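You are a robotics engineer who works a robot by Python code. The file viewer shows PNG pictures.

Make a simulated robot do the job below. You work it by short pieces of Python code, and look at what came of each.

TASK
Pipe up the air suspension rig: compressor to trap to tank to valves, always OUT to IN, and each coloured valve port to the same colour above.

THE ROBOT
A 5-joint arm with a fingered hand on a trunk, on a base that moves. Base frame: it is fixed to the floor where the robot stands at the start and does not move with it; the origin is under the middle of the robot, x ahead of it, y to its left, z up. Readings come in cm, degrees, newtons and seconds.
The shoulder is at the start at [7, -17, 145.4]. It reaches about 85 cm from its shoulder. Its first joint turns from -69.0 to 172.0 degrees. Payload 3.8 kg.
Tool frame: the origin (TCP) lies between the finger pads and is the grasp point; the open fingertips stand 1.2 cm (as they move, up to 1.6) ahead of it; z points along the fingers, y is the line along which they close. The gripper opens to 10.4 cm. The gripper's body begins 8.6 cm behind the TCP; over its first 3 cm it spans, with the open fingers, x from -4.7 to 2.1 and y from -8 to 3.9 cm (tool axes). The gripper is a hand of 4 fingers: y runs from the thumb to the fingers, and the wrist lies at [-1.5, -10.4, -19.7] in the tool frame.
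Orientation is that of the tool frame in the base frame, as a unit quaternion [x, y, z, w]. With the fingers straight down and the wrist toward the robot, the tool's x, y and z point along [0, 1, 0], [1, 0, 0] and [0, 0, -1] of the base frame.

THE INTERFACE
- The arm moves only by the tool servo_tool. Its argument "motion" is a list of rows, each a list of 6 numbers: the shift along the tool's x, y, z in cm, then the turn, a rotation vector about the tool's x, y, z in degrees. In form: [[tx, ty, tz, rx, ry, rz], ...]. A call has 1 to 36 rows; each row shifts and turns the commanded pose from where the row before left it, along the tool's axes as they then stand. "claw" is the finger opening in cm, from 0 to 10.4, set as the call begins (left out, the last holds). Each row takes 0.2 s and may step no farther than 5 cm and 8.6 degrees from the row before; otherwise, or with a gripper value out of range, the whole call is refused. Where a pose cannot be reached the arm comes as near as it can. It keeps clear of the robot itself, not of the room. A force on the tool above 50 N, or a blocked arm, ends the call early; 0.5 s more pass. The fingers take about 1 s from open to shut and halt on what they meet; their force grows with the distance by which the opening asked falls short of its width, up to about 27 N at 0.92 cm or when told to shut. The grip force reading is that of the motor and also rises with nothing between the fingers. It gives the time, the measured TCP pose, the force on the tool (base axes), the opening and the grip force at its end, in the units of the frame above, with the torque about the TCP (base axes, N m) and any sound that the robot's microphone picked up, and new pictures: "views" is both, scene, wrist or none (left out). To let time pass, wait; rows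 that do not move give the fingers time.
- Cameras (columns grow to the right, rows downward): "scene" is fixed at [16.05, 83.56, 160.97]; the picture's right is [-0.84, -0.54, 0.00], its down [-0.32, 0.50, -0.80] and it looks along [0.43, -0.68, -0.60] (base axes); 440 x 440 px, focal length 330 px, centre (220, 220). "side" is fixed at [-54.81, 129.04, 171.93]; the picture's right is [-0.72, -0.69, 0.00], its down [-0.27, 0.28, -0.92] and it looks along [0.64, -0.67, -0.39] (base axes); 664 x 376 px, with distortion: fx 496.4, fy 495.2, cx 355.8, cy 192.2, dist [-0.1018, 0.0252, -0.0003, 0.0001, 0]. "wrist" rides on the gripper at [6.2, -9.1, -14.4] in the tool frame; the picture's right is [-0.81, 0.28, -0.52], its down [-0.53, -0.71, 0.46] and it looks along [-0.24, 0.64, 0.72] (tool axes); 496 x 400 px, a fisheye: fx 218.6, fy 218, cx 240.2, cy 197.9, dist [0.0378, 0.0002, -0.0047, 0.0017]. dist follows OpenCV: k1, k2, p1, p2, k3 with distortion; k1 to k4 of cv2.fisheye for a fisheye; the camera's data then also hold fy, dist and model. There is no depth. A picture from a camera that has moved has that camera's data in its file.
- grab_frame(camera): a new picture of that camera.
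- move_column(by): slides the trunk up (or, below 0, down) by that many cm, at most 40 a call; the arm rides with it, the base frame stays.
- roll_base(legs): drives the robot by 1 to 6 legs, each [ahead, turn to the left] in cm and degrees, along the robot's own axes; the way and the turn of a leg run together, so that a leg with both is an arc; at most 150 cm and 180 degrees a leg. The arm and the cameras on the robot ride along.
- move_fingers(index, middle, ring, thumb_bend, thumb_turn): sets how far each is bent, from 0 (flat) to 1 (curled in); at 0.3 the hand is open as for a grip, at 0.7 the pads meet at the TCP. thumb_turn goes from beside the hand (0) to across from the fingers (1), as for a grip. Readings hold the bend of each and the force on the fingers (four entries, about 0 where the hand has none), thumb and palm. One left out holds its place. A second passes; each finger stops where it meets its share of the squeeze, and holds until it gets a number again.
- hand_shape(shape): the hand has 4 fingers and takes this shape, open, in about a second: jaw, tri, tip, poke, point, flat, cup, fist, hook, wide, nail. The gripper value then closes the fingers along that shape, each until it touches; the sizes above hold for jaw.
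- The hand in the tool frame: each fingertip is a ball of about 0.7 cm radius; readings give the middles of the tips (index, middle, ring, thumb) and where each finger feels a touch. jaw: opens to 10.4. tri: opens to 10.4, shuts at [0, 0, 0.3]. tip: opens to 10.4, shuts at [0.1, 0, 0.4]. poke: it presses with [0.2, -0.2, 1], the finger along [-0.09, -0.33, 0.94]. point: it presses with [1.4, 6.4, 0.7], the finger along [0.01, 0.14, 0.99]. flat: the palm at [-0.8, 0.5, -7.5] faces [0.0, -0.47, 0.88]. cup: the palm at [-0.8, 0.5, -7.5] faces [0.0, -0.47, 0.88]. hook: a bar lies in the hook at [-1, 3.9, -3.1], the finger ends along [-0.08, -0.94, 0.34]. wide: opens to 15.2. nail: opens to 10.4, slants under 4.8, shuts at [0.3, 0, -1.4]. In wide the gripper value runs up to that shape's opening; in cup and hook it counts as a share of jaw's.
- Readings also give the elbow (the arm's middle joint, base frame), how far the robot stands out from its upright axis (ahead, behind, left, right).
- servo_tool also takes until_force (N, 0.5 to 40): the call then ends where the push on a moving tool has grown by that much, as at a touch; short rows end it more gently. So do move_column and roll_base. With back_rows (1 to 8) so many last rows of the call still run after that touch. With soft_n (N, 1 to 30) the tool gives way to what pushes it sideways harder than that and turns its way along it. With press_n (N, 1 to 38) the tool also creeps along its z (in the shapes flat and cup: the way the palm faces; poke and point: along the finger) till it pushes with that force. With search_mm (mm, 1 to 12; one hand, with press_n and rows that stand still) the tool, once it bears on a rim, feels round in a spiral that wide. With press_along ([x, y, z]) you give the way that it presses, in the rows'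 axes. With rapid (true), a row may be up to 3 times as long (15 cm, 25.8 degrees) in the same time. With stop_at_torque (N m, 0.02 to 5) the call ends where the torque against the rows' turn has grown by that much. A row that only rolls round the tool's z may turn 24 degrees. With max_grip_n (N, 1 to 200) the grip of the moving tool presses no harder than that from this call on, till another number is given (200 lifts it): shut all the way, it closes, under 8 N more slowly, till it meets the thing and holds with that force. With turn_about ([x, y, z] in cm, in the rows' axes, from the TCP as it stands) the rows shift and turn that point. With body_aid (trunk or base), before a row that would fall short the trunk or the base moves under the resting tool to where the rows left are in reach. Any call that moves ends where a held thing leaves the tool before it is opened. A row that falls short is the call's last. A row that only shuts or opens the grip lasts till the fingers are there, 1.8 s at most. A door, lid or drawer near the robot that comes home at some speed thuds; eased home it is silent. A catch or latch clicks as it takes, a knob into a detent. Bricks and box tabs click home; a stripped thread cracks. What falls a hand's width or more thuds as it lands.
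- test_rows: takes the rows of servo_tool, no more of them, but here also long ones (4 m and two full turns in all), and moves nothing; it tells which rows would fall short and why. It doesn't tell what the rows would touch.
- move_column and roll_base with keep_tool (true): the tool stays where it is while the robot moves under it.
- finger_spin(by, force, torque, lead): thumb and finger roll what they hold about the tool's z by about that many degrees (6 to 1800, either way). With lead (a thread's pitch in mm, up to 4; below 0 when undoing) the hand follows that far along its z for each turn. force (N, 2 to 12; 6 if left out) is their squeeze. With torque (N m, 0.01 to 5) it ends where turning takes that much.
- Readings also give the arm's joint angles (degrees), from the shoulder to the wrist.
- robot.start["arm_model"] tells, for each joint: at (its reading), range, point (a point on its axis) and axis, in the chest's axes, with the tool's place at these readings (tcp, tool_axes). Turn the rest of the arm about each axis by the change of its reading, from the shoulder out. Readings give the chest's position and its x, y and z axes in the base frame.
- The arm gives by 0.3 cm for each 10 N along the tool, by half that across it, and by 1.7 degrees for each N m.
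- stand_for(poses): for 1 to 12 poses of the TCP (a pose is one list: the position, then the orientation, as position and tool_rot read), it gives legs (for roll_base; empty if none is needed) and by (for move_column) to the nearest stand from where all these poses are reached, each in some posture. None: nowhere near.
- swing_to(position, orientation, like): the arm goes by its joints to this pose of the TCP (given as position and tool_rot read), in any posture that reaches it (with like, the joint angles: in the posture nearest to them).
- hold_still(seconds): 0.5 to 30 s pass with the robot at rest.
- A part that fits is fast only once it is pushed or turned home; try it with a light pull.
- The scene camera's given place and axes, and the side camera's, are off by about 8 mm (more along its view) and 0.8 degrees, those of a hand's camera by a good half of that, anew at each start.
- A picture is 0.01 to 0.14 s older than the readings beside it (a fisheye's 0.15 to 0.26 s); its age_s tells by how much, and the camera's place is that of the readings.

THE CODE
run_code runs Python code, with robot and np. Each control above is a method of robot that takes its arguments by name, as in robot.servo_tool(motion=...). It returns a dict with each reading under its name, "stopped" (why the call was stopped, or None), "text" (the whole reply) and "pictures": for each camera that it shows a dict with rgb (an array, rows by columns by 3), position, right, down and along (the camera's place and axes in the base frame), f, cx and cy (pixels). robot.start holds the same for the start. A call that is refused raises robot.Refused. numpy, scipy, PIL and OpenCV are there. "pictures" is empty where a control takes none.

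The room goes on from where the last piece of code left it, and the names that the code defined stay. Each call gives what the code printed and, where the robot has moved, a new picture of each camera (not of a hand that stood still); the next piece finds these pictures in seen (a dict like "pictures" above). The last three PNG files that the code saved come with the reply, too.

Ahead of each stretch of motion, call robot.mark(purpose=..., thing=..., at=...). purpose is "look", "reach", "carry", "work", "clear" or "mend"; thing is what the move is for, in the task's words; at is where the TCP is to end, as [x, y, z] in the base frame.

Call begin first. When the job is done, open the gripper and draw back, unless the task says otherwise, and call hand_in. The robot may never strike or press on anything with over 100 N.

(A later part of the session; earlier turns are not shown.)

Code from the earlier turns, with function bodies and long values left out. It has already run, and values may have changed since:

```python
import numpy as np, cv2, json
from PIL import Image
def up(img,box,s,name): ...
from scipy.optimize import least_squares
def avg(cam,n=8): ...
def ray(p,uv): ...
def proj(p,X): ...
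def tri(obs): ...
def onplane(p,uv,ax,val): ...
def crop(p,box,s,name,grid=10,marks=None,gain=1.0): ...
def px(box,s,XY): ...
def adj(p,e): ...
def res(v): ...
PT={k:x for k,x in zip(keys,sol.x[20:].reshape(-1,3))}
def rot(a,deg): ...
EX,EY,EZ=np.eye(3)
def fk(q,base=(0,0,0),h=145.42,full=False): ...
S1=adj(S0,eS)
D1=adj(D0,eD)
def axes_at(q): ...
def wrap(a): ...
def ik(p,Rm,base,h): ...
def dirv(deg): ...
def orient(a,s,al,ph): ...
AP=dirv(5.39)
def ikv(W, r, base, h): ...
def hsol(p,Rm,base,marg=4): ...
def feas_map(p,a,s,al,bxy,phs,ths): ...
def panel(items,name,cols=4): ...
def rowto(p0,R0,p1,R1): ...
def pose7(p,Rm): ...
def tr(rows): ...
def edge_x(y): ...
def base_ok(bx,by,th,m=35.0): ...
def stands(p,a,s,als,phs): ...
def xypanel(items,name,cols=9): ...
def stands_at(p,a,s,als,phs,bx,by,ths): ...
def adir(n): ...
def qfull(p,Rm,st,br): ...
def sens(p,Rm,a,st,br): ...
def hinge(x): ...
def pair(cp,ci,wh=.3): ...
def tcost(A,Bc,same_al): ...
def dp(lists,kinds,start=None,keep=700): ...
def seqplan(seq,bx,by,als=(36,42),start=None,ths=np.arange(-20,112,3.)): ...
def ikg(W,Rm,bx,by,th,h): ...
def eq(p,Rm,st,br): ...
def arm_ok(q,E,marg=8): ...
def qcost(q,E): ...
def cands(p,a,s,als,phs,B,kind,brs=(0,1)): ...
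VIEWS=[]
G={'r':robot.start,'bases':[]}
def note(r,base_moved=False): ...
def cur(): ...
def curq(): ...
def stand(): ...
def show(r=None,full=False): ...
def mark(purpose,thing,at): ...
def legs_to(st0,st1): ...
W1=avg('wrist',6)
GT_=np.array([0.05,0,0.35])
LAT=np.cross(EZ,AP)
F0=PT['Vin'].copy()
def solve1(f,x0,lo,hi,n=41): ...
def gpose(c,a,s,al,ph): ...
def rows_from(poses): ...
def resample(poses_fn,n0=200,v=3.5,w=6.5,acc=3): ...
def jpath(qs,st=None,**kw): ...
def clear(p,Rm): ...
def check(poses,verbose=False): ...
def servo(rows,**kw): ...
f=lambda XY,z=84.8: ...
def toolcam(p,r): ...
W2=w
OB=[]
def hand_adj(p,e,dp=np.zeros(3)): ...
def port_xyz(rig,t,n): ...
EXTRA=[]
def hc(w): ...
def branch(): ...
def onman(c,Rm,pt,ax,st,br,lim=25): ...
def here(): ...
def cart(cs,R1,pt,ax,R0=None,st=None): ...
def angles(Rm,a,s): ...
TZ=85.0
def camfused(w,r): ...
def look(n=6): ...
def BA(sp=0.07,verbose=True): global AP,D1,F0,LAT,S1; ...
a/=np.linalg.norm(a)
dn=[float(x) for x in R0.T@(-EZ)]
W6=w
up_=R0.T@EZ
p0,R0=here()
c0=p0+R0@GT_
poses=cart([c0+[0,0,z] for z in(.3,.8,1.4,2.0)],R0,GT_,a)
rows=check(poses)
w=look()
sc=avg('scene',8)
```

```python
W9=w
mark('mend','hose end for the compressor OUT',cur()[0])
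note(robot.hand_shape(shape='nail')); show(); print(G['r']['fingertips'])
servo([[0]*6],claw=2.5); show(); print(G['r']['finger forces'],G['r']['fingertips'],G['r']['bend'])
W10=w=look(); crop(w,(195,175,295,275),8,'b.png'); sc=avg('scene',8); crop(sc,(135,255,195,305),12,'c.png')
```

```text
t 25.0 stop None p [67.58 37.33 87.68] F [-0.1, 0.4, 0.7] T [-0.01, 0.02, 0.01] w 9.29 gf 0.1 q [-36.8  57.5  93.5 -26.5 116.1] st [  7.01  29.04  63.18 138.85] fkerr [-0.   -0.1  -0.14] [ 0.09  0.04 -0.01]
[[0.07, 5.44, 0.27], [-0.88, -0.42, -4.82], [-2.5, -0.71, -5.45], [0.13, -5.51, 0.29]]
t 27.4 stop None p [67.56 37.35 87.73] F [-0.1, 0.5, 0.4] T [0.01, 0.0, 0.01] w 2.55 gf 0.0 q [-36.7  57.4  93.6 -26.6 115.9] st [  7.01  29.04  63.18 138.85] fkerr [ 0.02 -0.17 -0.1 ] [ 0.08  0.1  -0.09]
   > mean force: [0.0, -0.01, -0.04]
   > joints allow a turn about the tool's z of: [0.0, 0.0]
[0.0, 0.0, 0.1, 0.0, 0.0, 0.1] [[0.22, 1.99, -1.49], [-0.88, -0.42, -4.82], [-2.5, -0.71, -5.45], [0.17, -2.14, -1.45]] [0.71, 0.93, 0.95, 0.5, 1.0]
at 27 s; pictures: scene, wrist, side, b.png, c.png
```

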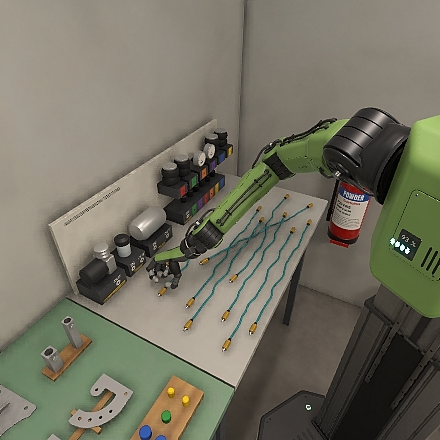

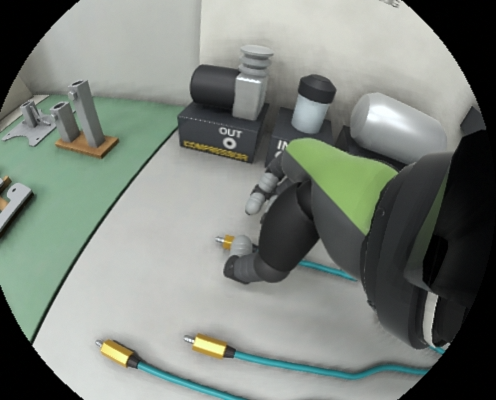

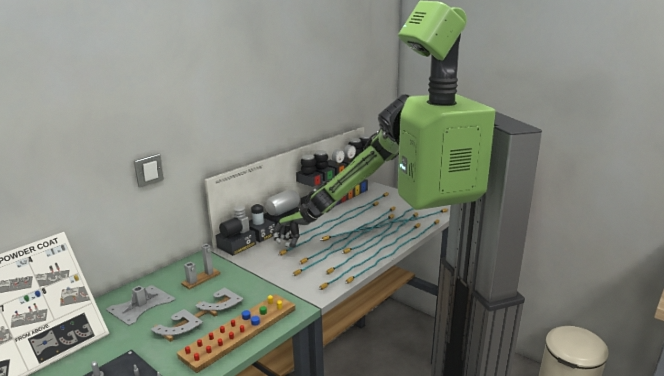

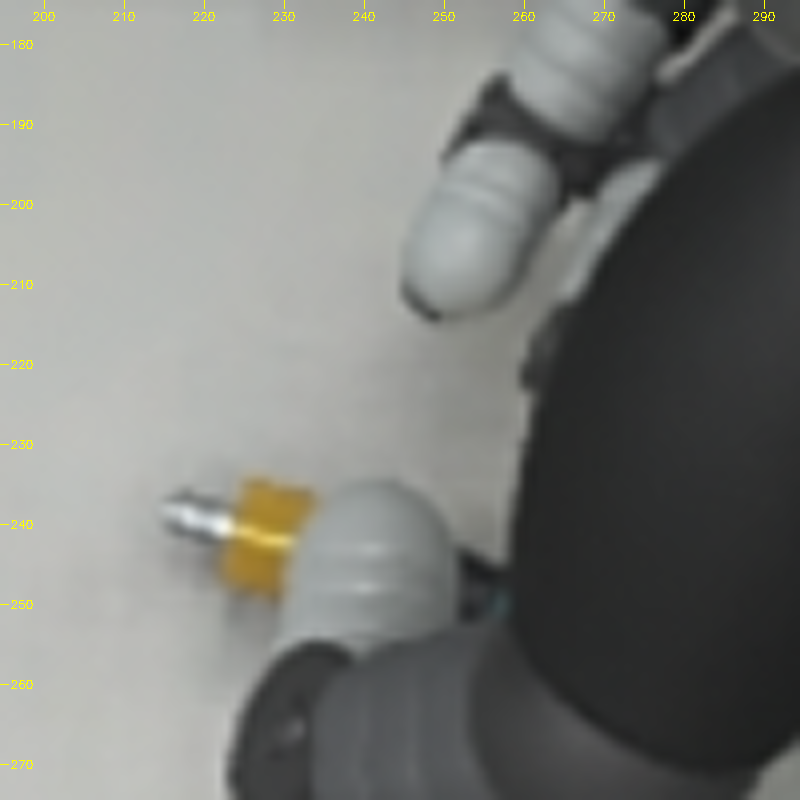

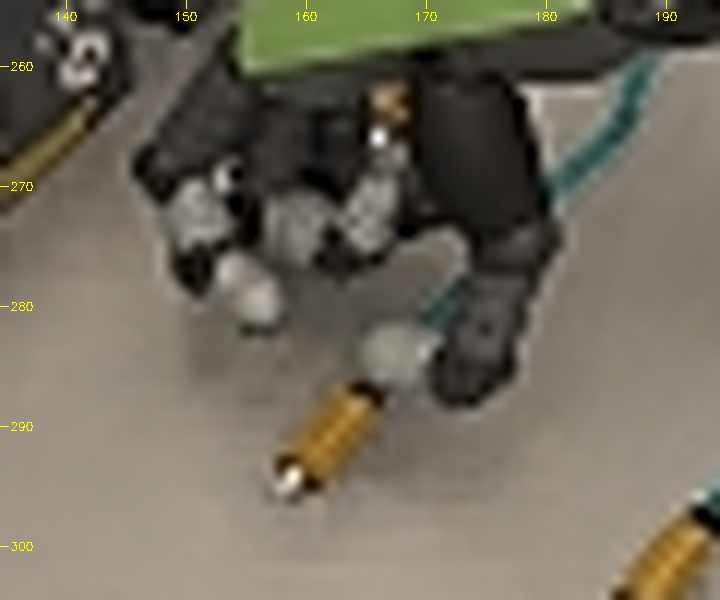

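```python
GN=np.array([0.2,-0.07,-1.45]); ZP=85.72
T=onplane(hc(W10),px((195,175),8,(160,508)),2,ZP); Fc=onplane(hc(W10),px((195,175),8,(236,532)),2,ZP)
cen=T-2.1*a; print(T,Fc,cen,PT['2L'])
p0,R0=here(); c0=p0+R0@GN; off=(p0+R0@GN)-(W10['tp']+W10['tR']@GN); tgt=cen+off; tgt[2]=86.15
st=stand(); p1,R1,d=onman(tgt,orient(a,1,28,1),GN,a,st,0); print(c0,tgt,angles(R1,a,1))
cs=[c0+(tgt-c0)*np.array([min(1,u*1.5),min(1,u*1.5),u]) for u in(.2,.5,.8,1)]
poses=cart(cs,R1,GN,a); rows=check(poses)
mark('mend','hose end for the compressor OUT',p1)
servo(rows); show()
p0,R0=here(); dn=[float(x) for x in R0.T@(-EZ)]
servo([[0]*6]*4,press_n=3,press_along=dn); show(); print(G['r']['finger forces'],G['r']['fingertips'])
p0,R0=here(); print(p0+np.array(G['r']['fingertips'])@R0.T)
W11=w=look(); crop(w,(195,175,295,275),8,'b.png'); sc=avg('scene',8); crop(sc,(135,260,195,310),12,'c.png')
```

```text
[67.35 39.78 85.72] [67.42 38.82 85.72] [67.5  37.69 85.72] [67.57 37.58 85.79]
[67.52 36.97 89.17] [67.54 37.67 86.15] (np.float64(28.00000000000001), np.float64(-0.44262961131368106), np.float64(-1.4524652295640486e-17))
rows 4 min rig/table clearance [ 6.42 -1.28] | every row is in reach
t 28.4 stop None p [67.57 38.19 84.7 ] F [1.4, 1.4, 0.3] T [-0.02, 0.04, -0.01] w 2.55 gf 0.2 q [-30.3  49.3  86.4 -22.2 107.1] st [  7.01  29.04  63.18 138.85] fkerr [-0.08 -0.09 -0.09] [-0.19  0.12 -0.02]
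   > joints allow a turn about the tool's z of: [0.0, 0.0]
t 29.5 stop None p [67.63 38.29 84.46] F [-0.5, -1.7, 1.7] T [-0.01, 0.04, -0.02] w 2.53 gf 0.2 q [-29.8  48.6  85.7 -21.9 106.3] st [  7.01  29.03  63.18 138.85] fkerr [0.02 0.03 0.02] [-0.06  0.07  0.02]
   > mean force: [0.02, -0.15, 0.65]
   > touch: [-, [-0.7, 0.13, -2.43], -, [-0.23, -2.26, -0.84]]
   > joints allow a turn about the tool's z of: [0.0, 0.0]
[0.0, 0.6, 0.0, 0.1, 1.5, 0.0] [[0.22, 1.99, -1.49], [-0.86, -0.41, -4.7], [-2.5, -0.71, -5.45], [0.2, -2.08, -1.39]]
[[69.62 37.92 85.89]
 [67.38 35.3  88.2 ]
 [67.21 33.48 88.1 ]
 [65.56 37.66 85.75]]
at 30 s; pictures: scene, wrist, side, b.png, c.png
```

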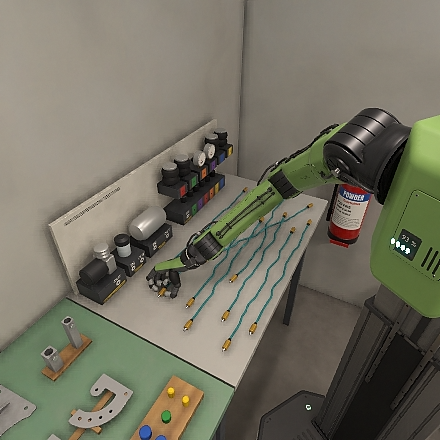

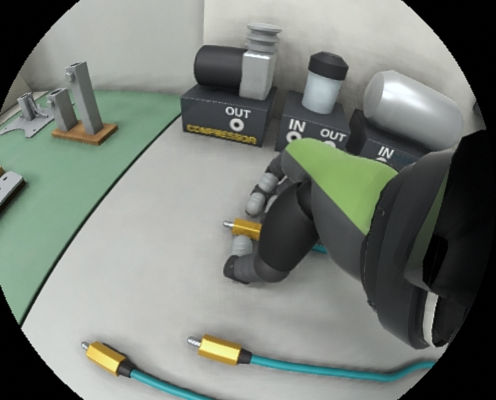

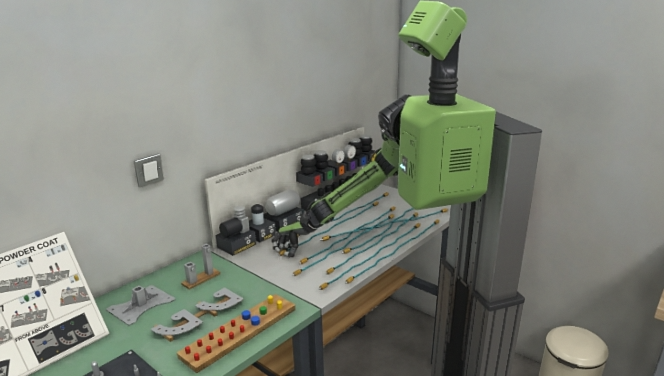

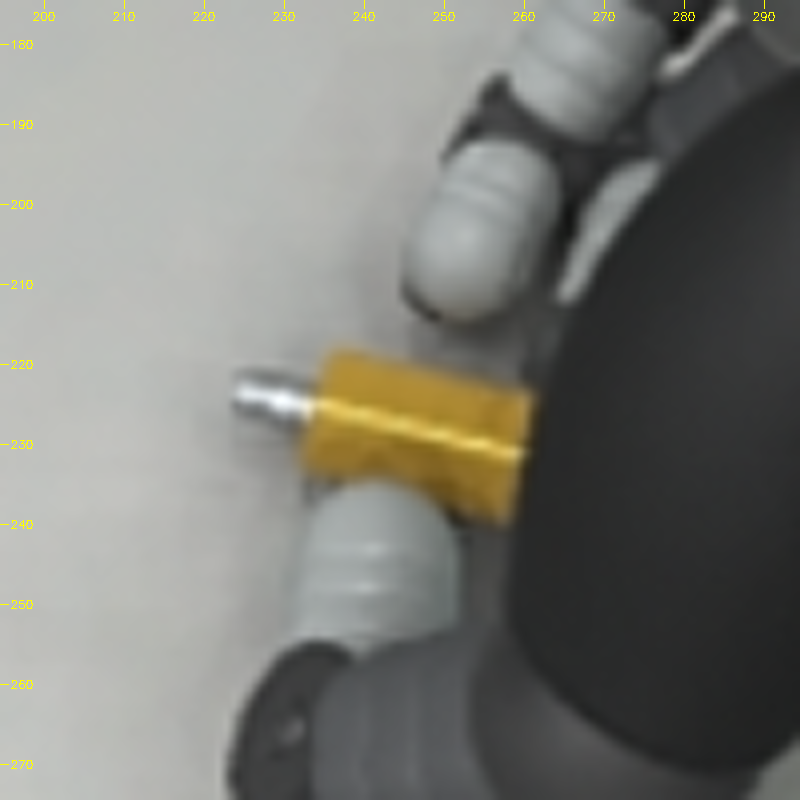

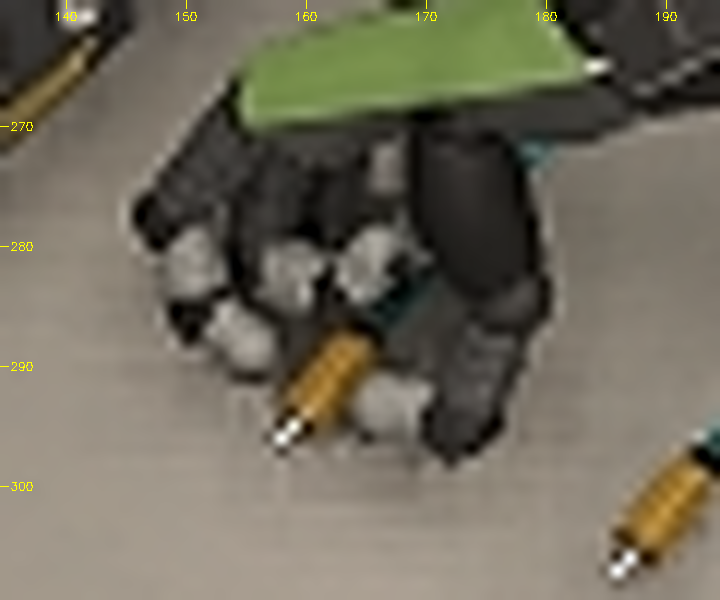

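```python
def fing(): r=G['r']; print('ff',r['finger forces'],'tips',r['fingertips'],'bend',r['bend'])
servo([[0]*6]*3,claw=0,max_grip_n=5,press_n=2,press_along=dn); show(); fing()
W12=w=look(); crop(w,(195,175,295,275),8,'b.png'); sc=avg('scene',8); crop(sc,(135,260,195,310),12,'c.png')
```

```text
t 30.9 stop None p [67.62 38.27 84.43] F [-0.2, 0.4, 0.4] T [-0.03, 0.04, 0.0] w 1.15 gf 2.9 q [-29.9  48.7  85.7 -21.9 106.4] st [  7.01  29.03  63.18 138.84] fkerr [-0.02  0.09 -0.  ] [0.01 0.06 0.04]
   > mean force: [0.32, 0.04, 1.89]
   > touch: [[0.37, 0.19, -1.33], -, -, [0.08, -1.27, -1.36]]
   > joints allow a turn about the tool's z of: [0.0, 0.0]
ff [2.8, 0.1, 0.0, 0.0, 3.2, 0.0] tips [[0.41, 0.72, -1.45], [-0.87, -0.28, -4.76], [-2.53, -0.66, -5.58], [0.3, -1.9, -1.55]] bend [0.75, 0.93, 0.96, 0.5, 1.0]
at 31 s; pictures: scene, wrist, side, b.png, c.png
```

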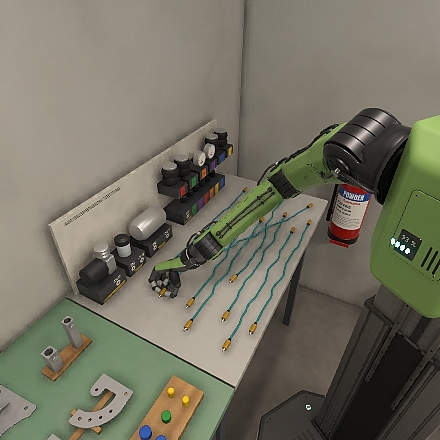

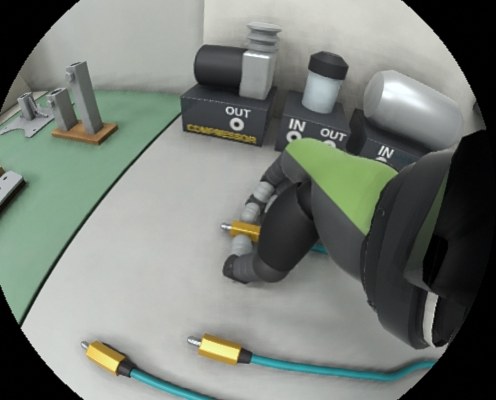

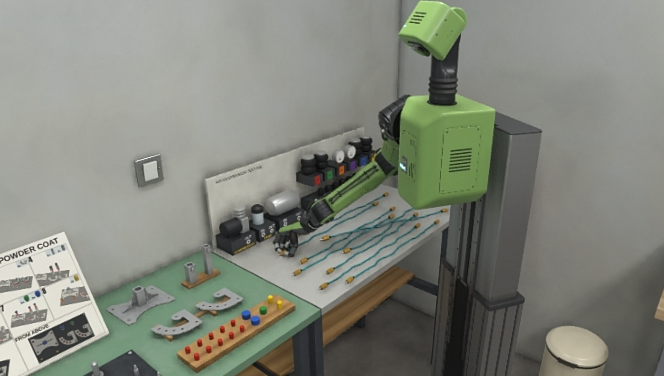

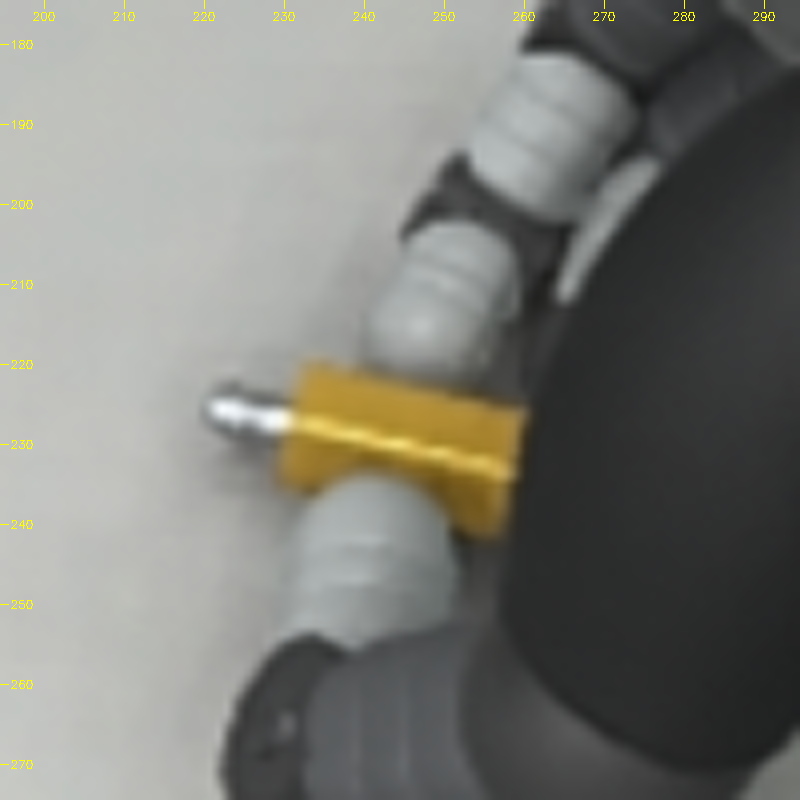

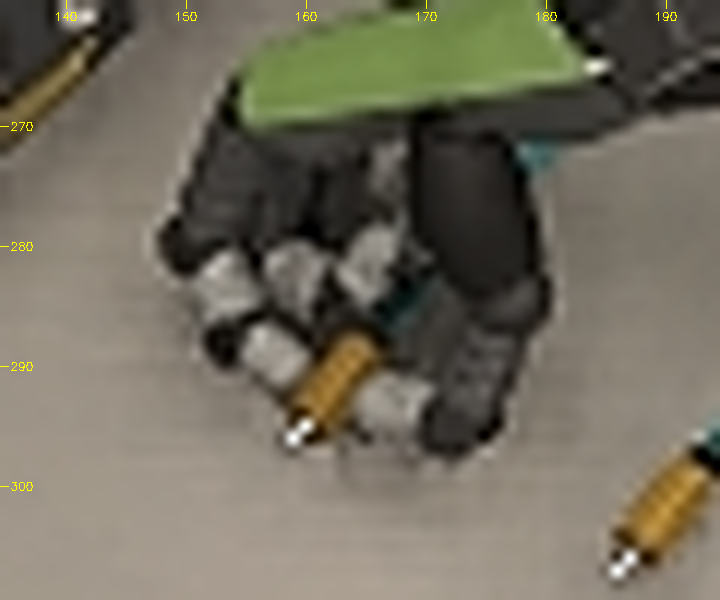

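```python
p0,R0=here(); c0=p0+R0@GN
mark('carry','hose end for the compressor OUT',p0+[0,0,2.5])
poses=cart([c0+[0,0,z] for z in(.3,.9,1.7,2.5)],R0,GN,a); rows=check(poses)
servo([[0]*6]*2+rows,claw=0,max_grip_n=15); show(); fing()
W13=w=look(); crop(w,(195,175,295,275),8,'b.png'); sc=avg('scene',8); crop(sc,(135,255,195,305),12,'c.png')
```

```text
rows 4 min rig/table clearance [ 6.36 -1.62] | every row is in reach
t 32.6 stop None p [67.6  38.28 86.89] F [-0.1, -1.1, 0.1] T [0.01, -0.02, 0.02] w 0.59 gf 7.0 q [-33.9  54.1  91.1 -24.6 112.9] st [  7.01  29.03  63.18 138.85] fkerr [ 0.    0.02 -0.06] [ 0.03 -0.07 -0.08]
   > touch: [[0.27, 0.25, -0.95], -, -, [0.49, -1.07, -0.97]]
   > joints allow a turn about the tool's z of: [0.0, 0.0]
ff [7.5, 0.1, 0.0, 0.0, 7.5, 0.0] tips [[0.38, 0.76, -1.26], [-0.96, -0.2, -5.88], [-2.52, -0.45, -6.59], [0.22, -1.49, -1.46]] bend [0.75, 1.0, 1.0, 0.5, 1.0]
at 33 s; pictures: scene, wrist, side, b.png, c.png
```

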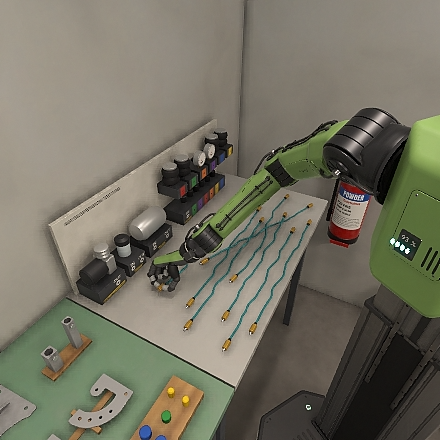

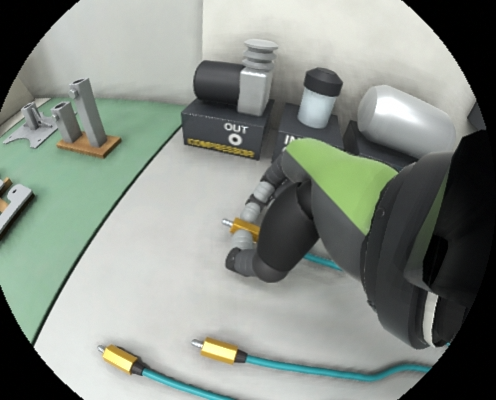

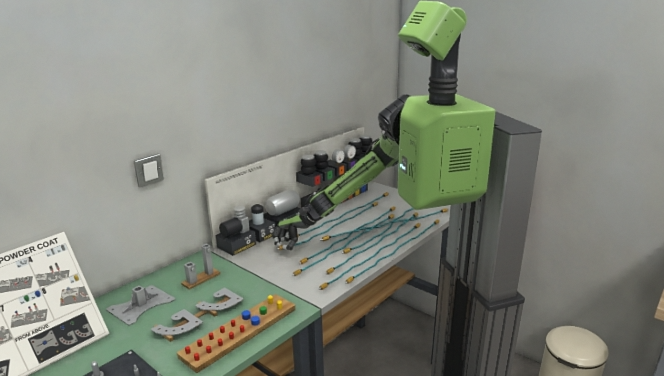

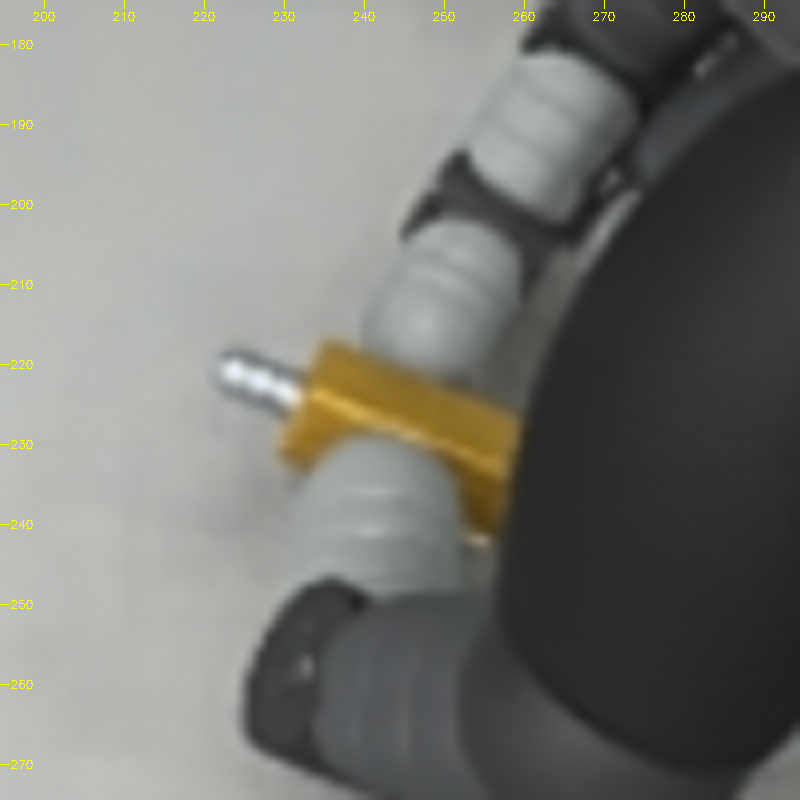

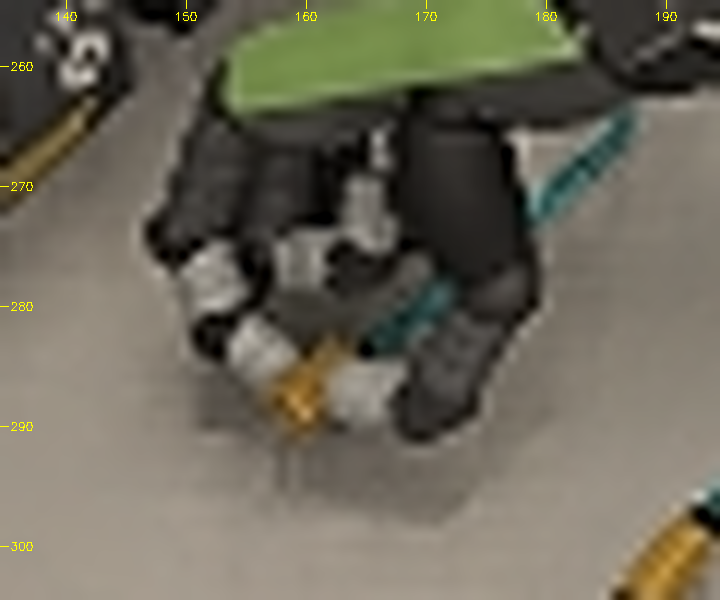

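```python
def plug_wire(c,a,roll=0):
    a=np.array(a,float)/np.linalg.norm(a); u=np.cross(EZ,a); u/=np.linalg.norm(u); v=np.cross(a,u); segs=[]
    ring=lambda s,r,n,o=0:[c+a*s+r*(np.cos(t)*u+np.sin(t)*v) for t in np.radians(np.arange(n+1)*360/n+o)]
    f,b=ring(LB/2,RB,6,roll),ring(-LB/2,RB,6,roll); segs+=[f,b]+[[f[i],b[i]] for i in range(6)]
    segs+=[ring(LB/2+LN,RN,10),[c+a*(LB/2+LN),c-a*(LB/2+.75)],ring(-LB/2-.75,.33,10)]
    return segs
LB,RB,LN,RN=2.4,.69,.92,.23
def draw(im,cam,box,s,segs,col=(255,0,255)):
    for sg in segs:
        uv=(proj(cam,np.array(sg))-box[:2]+.5)*s
        cv2.polylines(im,[np.round(uv*16).astype(np.int32)],False,col,1,cv2.LINE_AA,4)
    return im
def dir2(yaw,pit): return np.cos(np.radians(pit))*dirv(yaw)+np.sin(np.radians(pit))*EZ
sd_=avg('side',8)
tp,tR=W13['tp'],W13['tR']; cpin=tp+tR@np.array([.35,-.41,-1.05])
ims=[]
for pit in (0,15,28):
    row=[]
    for cam,img,box,s in ((hc(W13),W13,np.array([215,205,275,250]),7),(S1,sc,np.array([150,275,180,298]),14),(D1,sd_,np.array([268,236,298,259]),14)):
        im=crop(img,tuple(box),s,None,grid=0); draw(im,cam,box,s,plug_wire(cpin,dir2(94,pit))); row.append(im[:315,:420])
    ims.append(np.hstack(row))
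row=[crop(img,tuple(box),s,None,grid=0)[:315,:420] for img,box,s in ((W13,[215,205,275,250],7),(sc,[150,275,180,298],14),(sd_,[268,236,298,259],14))]
Image.fromarray(np.vstack([np.hstack(row)]+ims)).save('a.png')
```

```text
at 33 s; pictures: a.png
```

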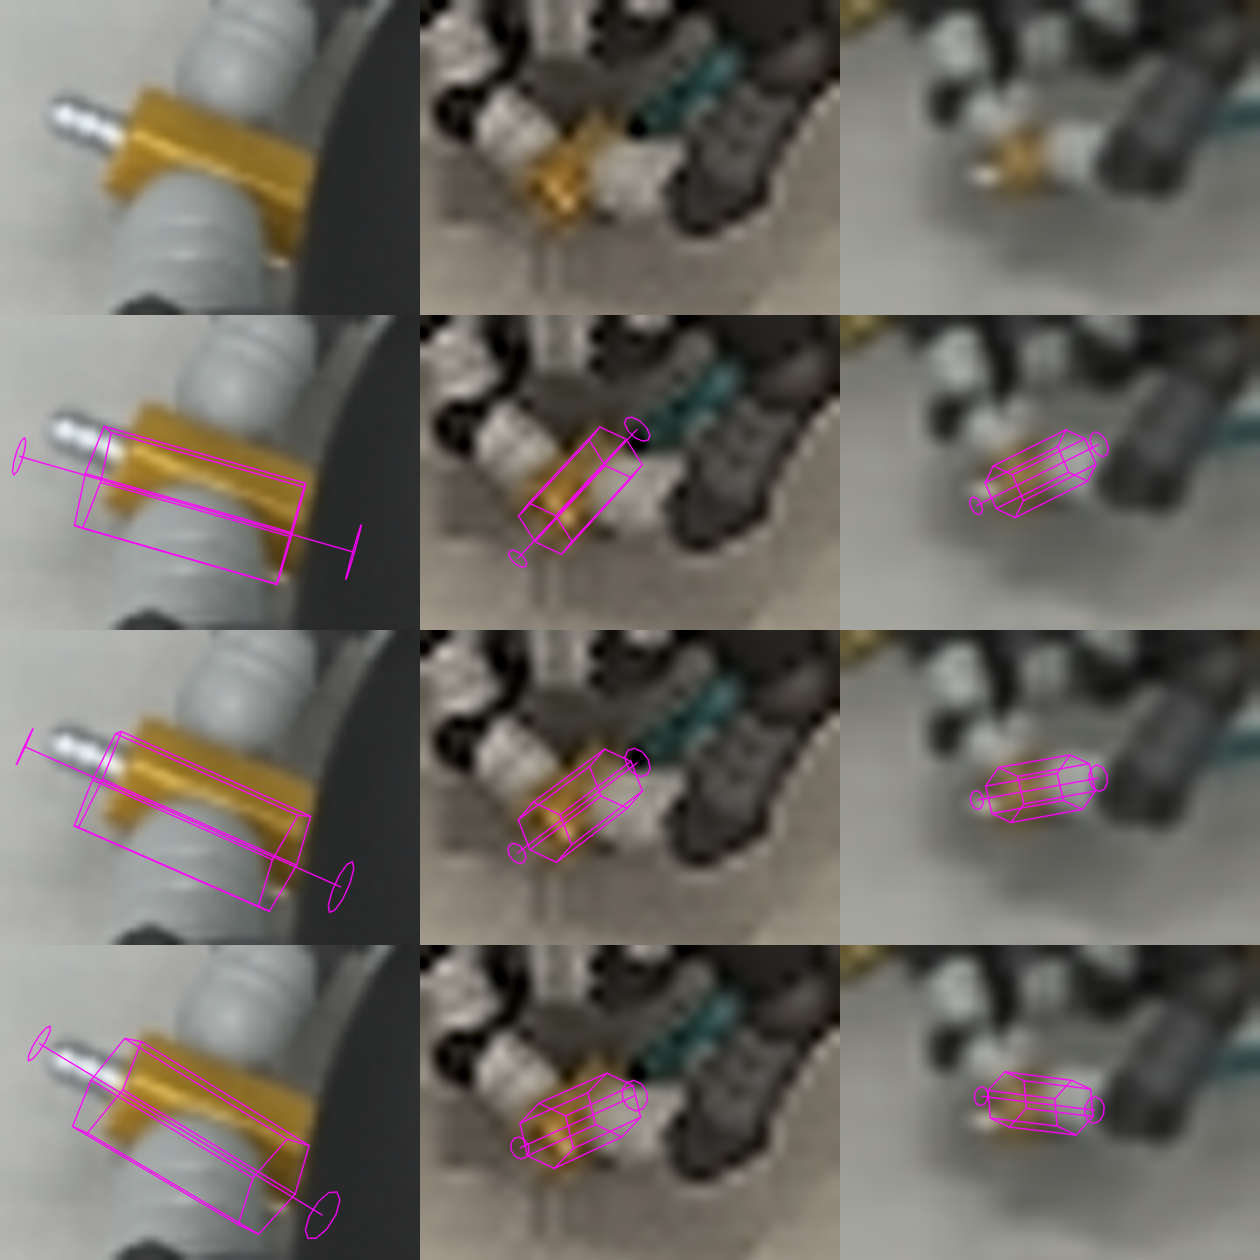

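```python
from scipy import ndimage as ndi
def brassness(img):
    f=img.astype(float); ch=(f[...,0]+f[...,1])/2-f[...,2]
    return ch*(f[...,0]>f[...,1]-6)
def brass_contour(img,box,S=6,thr=None,seed=None):
    x0,y0,x1,y1=box; c=cv2.resize(img[y0:y1,x0:x1].astype(np.float32),None,fx=S,fy=S,interpolation=cv2.INTER_CUBIC)
    ch=(c[...,0]+c[...,1])/2-c[...,2]; ch[c[...,1]>c[...,0]+8]=0
    thr=42 if thr is None else thr
    m=(ch>thr)|((ch>14)&(c[...,0]>228)); m=ndi.binary_fill_holes(ndi.binary_closing(m,iterations=3))
    lab,n=ndi.label(m)
    if n==0: return np.zeros((0,2)),c,m
    if seed is None: k=1+np.argmax(ndi.sum(m,lab,range(1,n+1)))
    else:
        d,ix=ndi.distance_transform_edt(~ndi.binary_opening(m,iterations=5),return_indices=True); u,v=int((seed[0]-x0+.5)*S),int((seed[1]-y0+.5)*S); k=lab[ix[0][v,u],ix[1][v,u]]
    m=lab==k; cs=cv2.findContours(m.astype(np.uint8),cv2.RETR_EXTERNAL,cv2.CHAIN_APPROX_NONE)[0]; P=max(cs,key=len)[::3,0].astype(float)
    return (P+.5)/S-.5+[x0,y0],c,m
def hexpts(c,a,roll,lb=None,rb=None):
    lb=lb or LB; rb=rb or RB
    u=np.cross(EZ,a); u/=np.linalg.norm(u); v=np.cross(a,u); t=np.radians(np.arange(6)*60+roll)
    ring=rb*(np.cos(t)[:,None]*u+np.sin(t)[:,None]*v); return np.vstack([c+a*lb/2+ring,c-a*lb/2+ring])
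def hulld(uv,P):
    H=uv[cv2.convexHull(uv.astype(np.float32),returnPoints=False)[:,0]]; E=np.roll(H,-1,0)-H; N=np.c_[E[:,1],-E[:,0]]/np.linalg.norm(E,axis=1)[:,None]
    if ((H.mean(0)-H)*N).sum()>0: N=-N
    return ((P[:,None,:]-H[None])*N[None]).sum(-1).max(1)
def occl_loss(d,sg=.35):
    # outside: plain; inside (may be hidden by a finger): saturating
    return np.where(d>0,d/sg,-np.sqrt(2.0*(1-np.exp(-(d/sg)**2/2.0))))
def fit_table(w,guess,yaw,R_=26,size=False,cam=None,thr=None):
    cam=cam or hc(w); uv=proj(cam,guess); H,Wd=w['rgb'].shape[:2]
    box=(max(0,int(uv[0])-R_),max(0,int(uv[1])-R_),min(Wd,int(uv[0])+R_),min(H,int(uv[1])+R_))
    P,_,_=brass_contour(w['rgb'],box,seed=uv,thr=thr); c0=onplane(cam,P.mean(0),2,ZP)
    def f(x,rob=True):
        d=hulld(proj(cam,hexpts(np.r_[x[:2],ZP],dirv(x[2]),0,*(x[3:5] if size else ()))),P); return occl_loss(d) if rob else d
    x=np.r_[c0[:2],yaw,[LB,RB] if size else []]
    x=least_squares(lambda x:np.where(f(x,False)>0,1,.25)*f(x,False),x,x_scale=[1,1,20,1,1][:len(x)]).x
    s=least_squares(f,x,x_scale=[1,1,20,1,1][:len(x)]); x=s.x
    return dict(c=np.r_[x[:2],ZP],yaw=x[2],x=x,P=P,box=box,inl=float((np.abs(f(x,False))<.6).mean()),cam=cam)
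def show_fit(w,cam,P,segs,box,s=8):
    im=crop(w,box,s,None,grid=0); draw(im,cam,np.array(box),s,segs)
    for u,v in P: cv2.circle(im,(int((u-box[0]+.5)*s),int((v-box[1]+.5)*s)),1,(0,255,255),-1)
    return im
ims=[]
for v,g in ((W11,PT['2L']),(W12,PT['2L']),(W6,PT['2L']),(W12,PT['3L']),(W2,PT['3L']),(W1,PT['3L'])):
    F=fit_table(v,g,94,size=True); print(F['x'],F['inl'],'tool',v['tR'].T@(F['c']-v['tp']),v['tR'].T@dirv(F['yaw']))
    ims.append(show_fit(v,F['cam'],F['P'],plug_wire(F['c'],dirv(F['yaw'])),F['box'])[:400,:416])
Image.fromarray(np.vstack([np.hstack([cv2.resize(i,(416,400)) for i in ims[k:k+3]]) for k in (0,3)])).save('a.png')
```

```text
[67.54 37.76 96.47  2.15  0.72] 0.8598726114649682 tool [ 0.15 -0.09 -1.35] [ 0.88 -0.04  0.46]
[67.29 37.82 97.57  2.27  0.73] 0.7904191616766467 tool [ 0.26 -0.34 -1.32] [ 0.88 -0.06  0.46]
[67.77 37.62 96.72  2.39  0.75] 0.7534246575342466 tool [-0.06  0.31  0.53] [ 0.9  -0.04  0.44]
[58.22 36.25 94.68  2.42  0.72] 0.9646017699115044 tool [-0.49 -9.5  -1.83] [ 0.89 -0.01  0.47]
[57.94 36.35 95.02  2.34  0.73] 0.9568345323741008 tool [-4.86 -9.93  6.6 ] [0.84 0.   0.54]
[58.05 36.21 94.76  2.21  0.73] 1.0 tool [  4.29 -25.6   29.69] [0.52 0.85 0.  ]
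at 33 s; pictures: a.png
```

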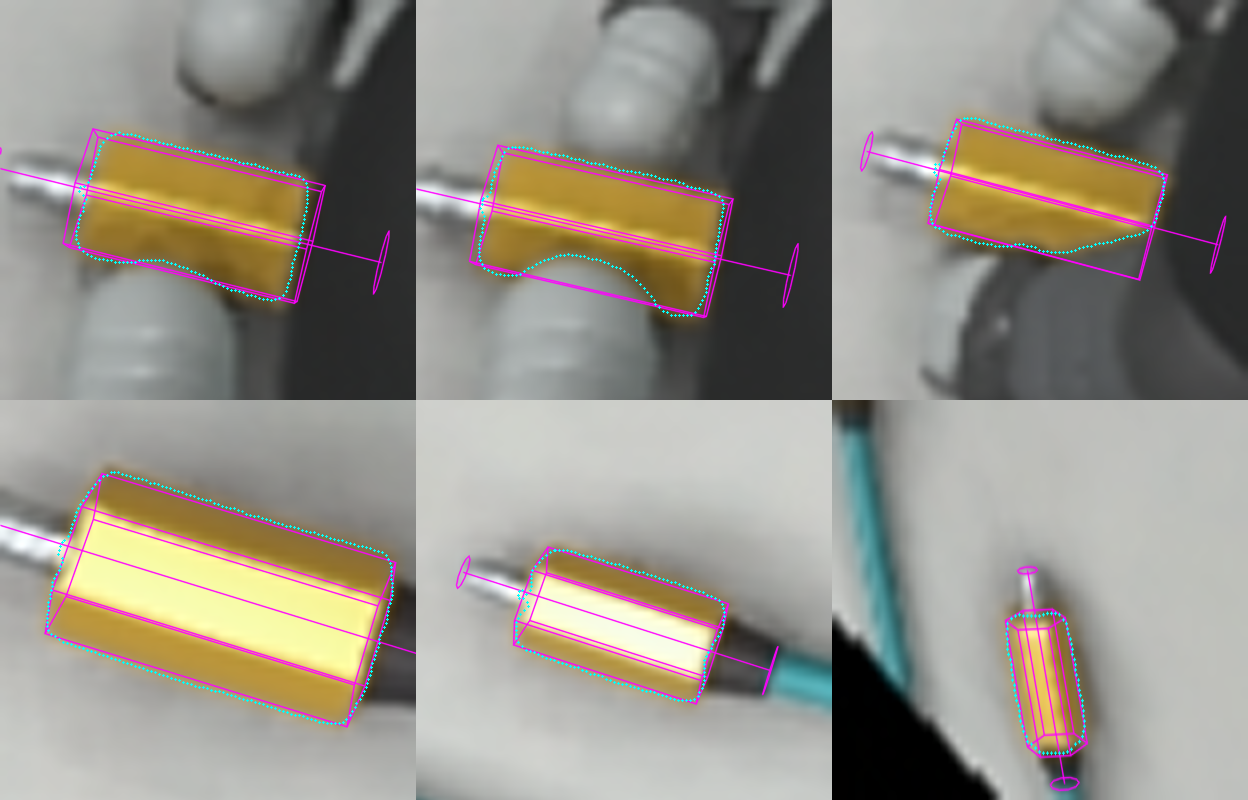

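```python
RB=.71
F12=fit_table(W12,PT['2L'],96); uv12=proj(F12['cam'],F12['c'])
def ex_touch(x,pts):
    cam=hand_adj(W12,x[12:18]); o,d=ray(cam,uv12); o=W12['tR'].T@(o-W12['tp']); d=W12['tR'].T@d
    up=W12['tR'].T@EZ; T=np.array([.225,-.55,-1.345]); X=o+d*((T-o)@up)/(d@up); return (X[1]-T[1])/.08
EXTRA.append(ex_touch)
def port_meas(w,n,cam=None,rad=.55):
    """centre of a port, by a template on the rectified face"""
    cam=cam or hc(w); g=np.arange(-1.5,1.501,.025); U,V=np.meshgrid(g,-g)
    X=PT[n]-U.reshape(-1,1)*LAT+V.reshape(-1,1)*EZ; uv=proj(cam,X).astype(np.float32)
    im=cv2.remap(w['rgb'],uv[:,0].reshape(U.shape),uv[:,1].reshape(U.shape),cv2.INTER_CUBIC)
    gr=im.max(2).astype(np.float32); k=np.arange(-.6,.601,.025); r=np.hypot(*np.meshgrid(k,k))
    T=ndi.gaussian_filter((r>.27).astype(np.float32),3); M=(r<.58).astype(np.float32)
    C=cv2.matchTemplate(gr,T,cv2.TM_CCOEFF_NORMED,mask=M); C=np.nan_to_num(C,nan=-1,posinf=-1,neginf=-1); m=len(k)//2
    gg=g[m:len(g)-m]; C[np.hypot(*np.meshgrid(gg,gg))>rad]=-1; i,j=np.unravel_index(C.argmax(),C.shape)
    du,dv=gg[j],-gg[i]; P=PT[n]-du*LAT+dv*EZ
    vis=np.ascontiguousarray(im); cv2.circle(vis,(j+m,i+m),11,(255,0,255),1)
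    return proj(cam,P),float(C.max()),(du,dv),vis
for v in (W6,W9,W10,W12,W13):
    if 'tp' not in v: continue
    uv,sc_,d,vis=port_meas(v,'Cout'); print(sc_,d); OB.append((v,'W','Cout',uv,.25))
    for k in ('3L','4L'):
        F=fit_table(v,PT[k],95); OB.append((v,'W',k,proj(F['cam'],F['c']),.5))
for v in (W12,):
    uv,sc_,d,vis=port_meas(v,'Tin'); print(sc_,d)
s=BA(); print(ex_touch(s.x,None)*.08,PT['Cout'])
def fit_hand(w,r,a0,c0=None,sy=4,sp_=12,thr=None,tip=None):
    """plug pose in the tool frame; a0: expected axis (tool)"""
    cam=hc(w); tp,tR=w['tp'],w['tR']; tips=np.array(r['fingertips']); mid=(tips[0]+tips[3])/2+[0,0.03,.17] if c0 is None else c0
    uv=proj(cam,tp+tR@mid); box=(int(uv[0])-32,int(uv[1])-26,int(uv[0])+32,int(uv[1])+26)
    P,_,_=brass_contour(w['rgb'],box,seed=uv,thr=thr); a0=a0/np.linalg.norm(a0); n0=np.cross(a0,EY); n0/=np.linalg.norm(n0)
    def un(x):
        ax=a0+np.tan(np.radians(x[3]))*EY+np.tan(np.radians(x[4]))*n0; ax/=np.linalg.norm(ax); return mid+x[0]*ax+x[1]*EY+x[2]*n0,ax
    def f(x,rob=True):
        c,ax=un(x); d=hulld(proj(cam,hexpts(tp+tR@c,tR@ax,x[5])),P)
        d=occl_loss(d) if rob else np.where(d>0,1,.2)*d/.35
        r_=[d*.45,[x[0]/.6,x[1]/.1,x[2]/.12,x[3]/sy,x[4]/sp_,x[5]/40]]
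        if tip is not None: r_.append((proj(cam,tp+tR@(c+ax*(LB/2+LN)))-tip)/.4)
        return np.concatenate(r_)
    best=None
    for roll in (-20,0,20):
        x=least_squares(lambda x:f(x,False),[0,0,0,0,0,roll],x_scale=[1,1,1,20,20,50]).x; s=least_squares(f,x,x_scale=[1,1,1,20,20,50])
        if best is None or s.cost<best.cost: best=s
    x=best.x; c,ax=un(x); sd=np.sqrt(np.diag(np.linalg.inv(best.jac.T@best.jac)))
    return dict(c=c,a=ax,tip=c+ax*(LB/2+LN),x=x,sd=sd,P=P,box=box,cam=cam,cost=best.cost,al=np.degrees(np.arctan2(ax[2],abs(ax[0]))),yaw=np.degrees(np.arcsin(ax[1])),segs=plug_wire(tp+tR@c,tR@ax,x[5]))
a0=np.array([np.cos(np.radians(28)),0,np.sin(np.radians(28))]); ims=[]
for v in (W12,W13):
    r=[r for vv,r in VIEWS if vv is v][0]; H=fit_hand(v,r,a0); print(H['x'],H['sd'],H['c'],H['al'],H['yaw'],H['cost'])
    ims.append(show_fit(v,H['cam'],H['P'],H['segs'],H['box'],9))
Image.fromarray(np.hstack(ims)).save('a.png')
```

```text
0.9492254257202148 (np.float64(-0.02500000000000524), np.float64(0.02500000000000524))
0.9543639421463013 (np.float64(0.0749999999999944), np.float64(5.329070518200751e-15))
0.9537392258644104 (np.float64(-0.02500000000000524), np.float64(0.02500000000000524))
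0.9557793736457825 (np.float64(0.024999999999994582), np.float64(0.02500000000000524))
0.9476688504219055 (np.float64(-0.02500000000000524), np.float64(0.22500000000000453))
0.952248215675354 (np.float64(-0.02500000000000524), np.float64(0.02500000000000524))
rms 0.48 eW [ 0.03  0.41 -0.89  0.02 -0.06  0.08] sd [0.13 0.07 0.1  0.15 0.12 0.06] 
rig [ 5.07 -0.88 -0.89 87.47 99.85 85.63] sd [0.09 0.12 0.12 0.1  0.09 0.07] 
t [  2.14  -5.28 -12.71 -20.06 -27.45 -34.89  -0.15  -4.68  -9.29 -13.83 -18.44 -23.02 -27.66  38.43  31.53  27.34  20.49  13.22] dv rms [0.08 0.03 0.07]
0.03379246681174597 [79.53 43.4  87.47]
[-0.24 -0.    0.    0.36  5.4   0.87] [0.03 0.06 0.09 2.42 3.79 1.87] [ 0.15 -0.57 -1.46] 33.40305623584665 0.3612245729609752 15.436352969501282
[-0.18 -0.01  0.01  2.51 -8.13  0.58] [0.05 0.06 0.1  2.78 4.07 2.81] [ 0.12 -0.35 -1.25] 19.868869519360054 2.4862368618224258 18.763880282117984
at 33 s; pictures: a.png
```

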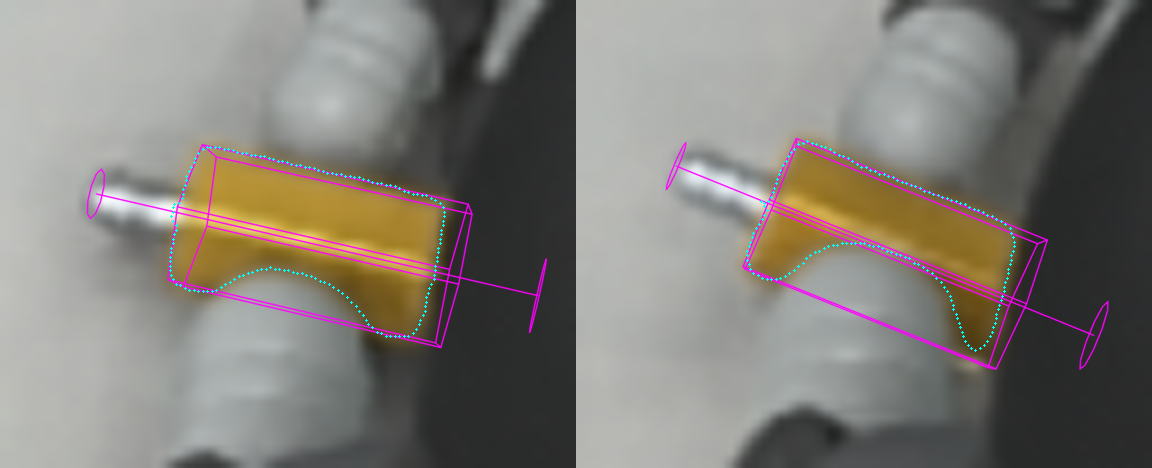

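```python
HANDPTS=np.array([[.3,.7,-1.4],[.3,-1.5,-1.45],[.2,-4.0,-1.4],[.4,2.6,-2.6],[.6,4.6,-4.6],[-0.9,1,-3.2],[-2.6,1,-3.9],[-2.6,3,-4.6],[-3.8,3,-8.6],[-3.8,-2,-10],[1.3,3,-8.6],[6.5,-9.6,-15],[-1.5,-10.4,-19.7],[0,-5,-7]])
HANDR=np.array([.65,.8,.9,.8,.9,.75,.75,.8,.9,1,1,2.0,4.2,1.4])
def boxes():
    # (t0,t1,d0,d1,z0,z1): t along LAT from Vin, d behind the face
    return np.array([[-30.3,2.7,0,9,85,90.0],[-30,-2,2.5,7,90,93],[-37.8,5,0,9,97.6,102.3],[-37.8,5,.8,8,102.3,109],[10.5,24,0,9,85,90.2],[10.5,24,1,9,90,98.5],[25,34,0,9,85,90.2],[26.5,32.5,1.8,8,90,97.2],[35.5,46,0,9,85,90.2],[36,46,1.5,8,90,99.3],[-39,48,9,11,85,111.6]])
def clear(p,Rm):
    X=p+HANDPTS@Rm.T; Q=np.c_[(X-F0)@LAT,(X-F0)@AP,X[:,2]]; Bx=boxes(); lo,hi=Bx[:,0::2],Bx[:,1::2]
    dd=np.maximum(lo[None]-Q[:,None],Q[:,None]-hi[None]); D=np.linalg.norm(hinge(dd),axis=2)+np.minimum(dd.max(2),0)
    return float((D.min(1)-HANDR).min()),float((X[:,2]-HANDR-TZ).min())
def fit_hand2(w,r,al,s,**kw):
    tips=np.array(r['fingertips']); d=tips[0]-tips[3]; a0=np.array([s*np.cos(np.radians(al)),0,np.sin(np.radians(al))]); yw=-(d@a0)/d[1]
    yw=.5*yw+.5*(-.05*s); a0=a0+yw*EY
    return fit_hand(w,r,a0,sy=2.5,**kw)
r13=[r for vv,r in VIEWS if vv is W13][0]
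H=fit_hand2(W12,[r for vv,r in VIEWS if vv is W12][0],28,1); print(H['al'],H['yaw'])
H=fit_hand2(W13,r13,20,1); print(H['al'],H['yaw'],H['tip'])
def ins_R(at,ph,ad=None):
    ad=AP if ad is None else ad; s=np.sign(at[0]); y=EY-at*(EY@at); y/=np.linalg.norm(y); Mt=np.stack([at,y,np.cross(at,y)],1)
    yw=-s*np.cross(EZ,ad); yw/=np.linalg.norm(yw); Mw=np.stack([ad,yw,np.cross(ad,yw)],1)
    return rot(ad,ph)@Mw@Mt.T
def ins_pose(H,tipw,st,br,ph0=0,lim=40):
    f=lambda ph: eq(tipw-ins_R(H['a'],ph)@H['tip'],ins_R(H['a'],ph),st,br)[0]
    ph=solve1(f,ph0,-lim,lim)
    if ph is None: return None
    Rm=ins_R(H['a'],ph); return tipw-Rm@H['tip'],Rm,ph
st=stand()
for h in (138.85,135,132,129):
  for d in (-1.5,.9):
    s_=np.r_[st[:3],h]; o=ins_pose(H,PT['Cout']+d*AP,s_,0,15)
    if o: print(h,d,round(o[2],1),eq(o[0],o[1],s_,0)[1],clear(o[0],o[1]),{k:round(v,2) for k,v in sens(o[0],o[1],AP,s_,0).items()})
```

```text
30.342217993834907 -1.6431980029759456
11.20898705901688 -3.905951649037355 [ 2.44 -0.54 -0.72]
138.85 -1.5 7.7 [ 28.72  32.06  43.49 -90.58 135.98] (2.2070934750171407, 1.9320289218376558) {'a': -1.16, 'lat': -1.42, 'z': 0.88, 'roll': 1.43, 'pitch': 0.21, 'yaw': 0.06}
138.85 0.9 10.2 [ 35.32  33.03  31.66 -82.9  133.21] (0.29076946479892973, 1.883374022370333) {'a': -2.15, 'lat': -1.63, 'z': 1.32, 'roll': 1.58, 'pitch': -0.15, 'yaw': 0.22}
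135 -1.5 5.6 [ 27.2   33.68  52.75 -99.79 135.12] (1.9535917826363853, 1.972785657506023) {'a': -0.99, 'lat': -1.47, 'z': 0.66, 'roll': 1.43, 'pitch': 0.24, 'yaw': 0.04}
135 0.9 7.6 [ 32.44  34.51  43.49 -93.75 132.78] (0.29076946479892773, 1.933965019300345) {'a': -1.47, 'lat': -1.51, 'z': 0.79, 'roll': 1.48, 'pitch': 0.05, 'yaw': 0.14}
132 -1.5 4.3 [  26.86   35.01   58.49 -105.97  134.12] (1.8117187548804528, 1.9973812993259656) {'a': -0.94, 'lat': -1.53, 'z': 0.53, 'roll': 1.44, 'pitch': 0.23, 'yaw': 0.04}
132 0.9 6.1 [  31.56   35.77   50.19 -100.49  131.97] (0.2907694647989282, 1.9615764491151708) {'a': -1.31, 'lat': -1.54, 'z': 0.59, 'roll': 1.47, 'pitch': 0.08, 'yaw': 0.12}
129 -1.5 3.3 [  27.06   36.39   63.35 -111.55  132.91] (1.7189268275782141, 2.0149978415208523) {'a': -0.93, 'lat': -1.61, 'z': 0.41, 'roll': 1.46, 'pitch': 0.21, 'yaw': 0.06}
129 0.9 5.1 [  31.4    37.1    55.65 -106.39  130.88] (0.2907694647989304, 1.9822867887479703) {'a': -1.24, 'lat': -1.59, 'z': 0.44, 'roll': 1.48, 'pitch': 0.08, 'yaw': 0.13}
at 33 s; pictures: none, as the robot has not moved
```

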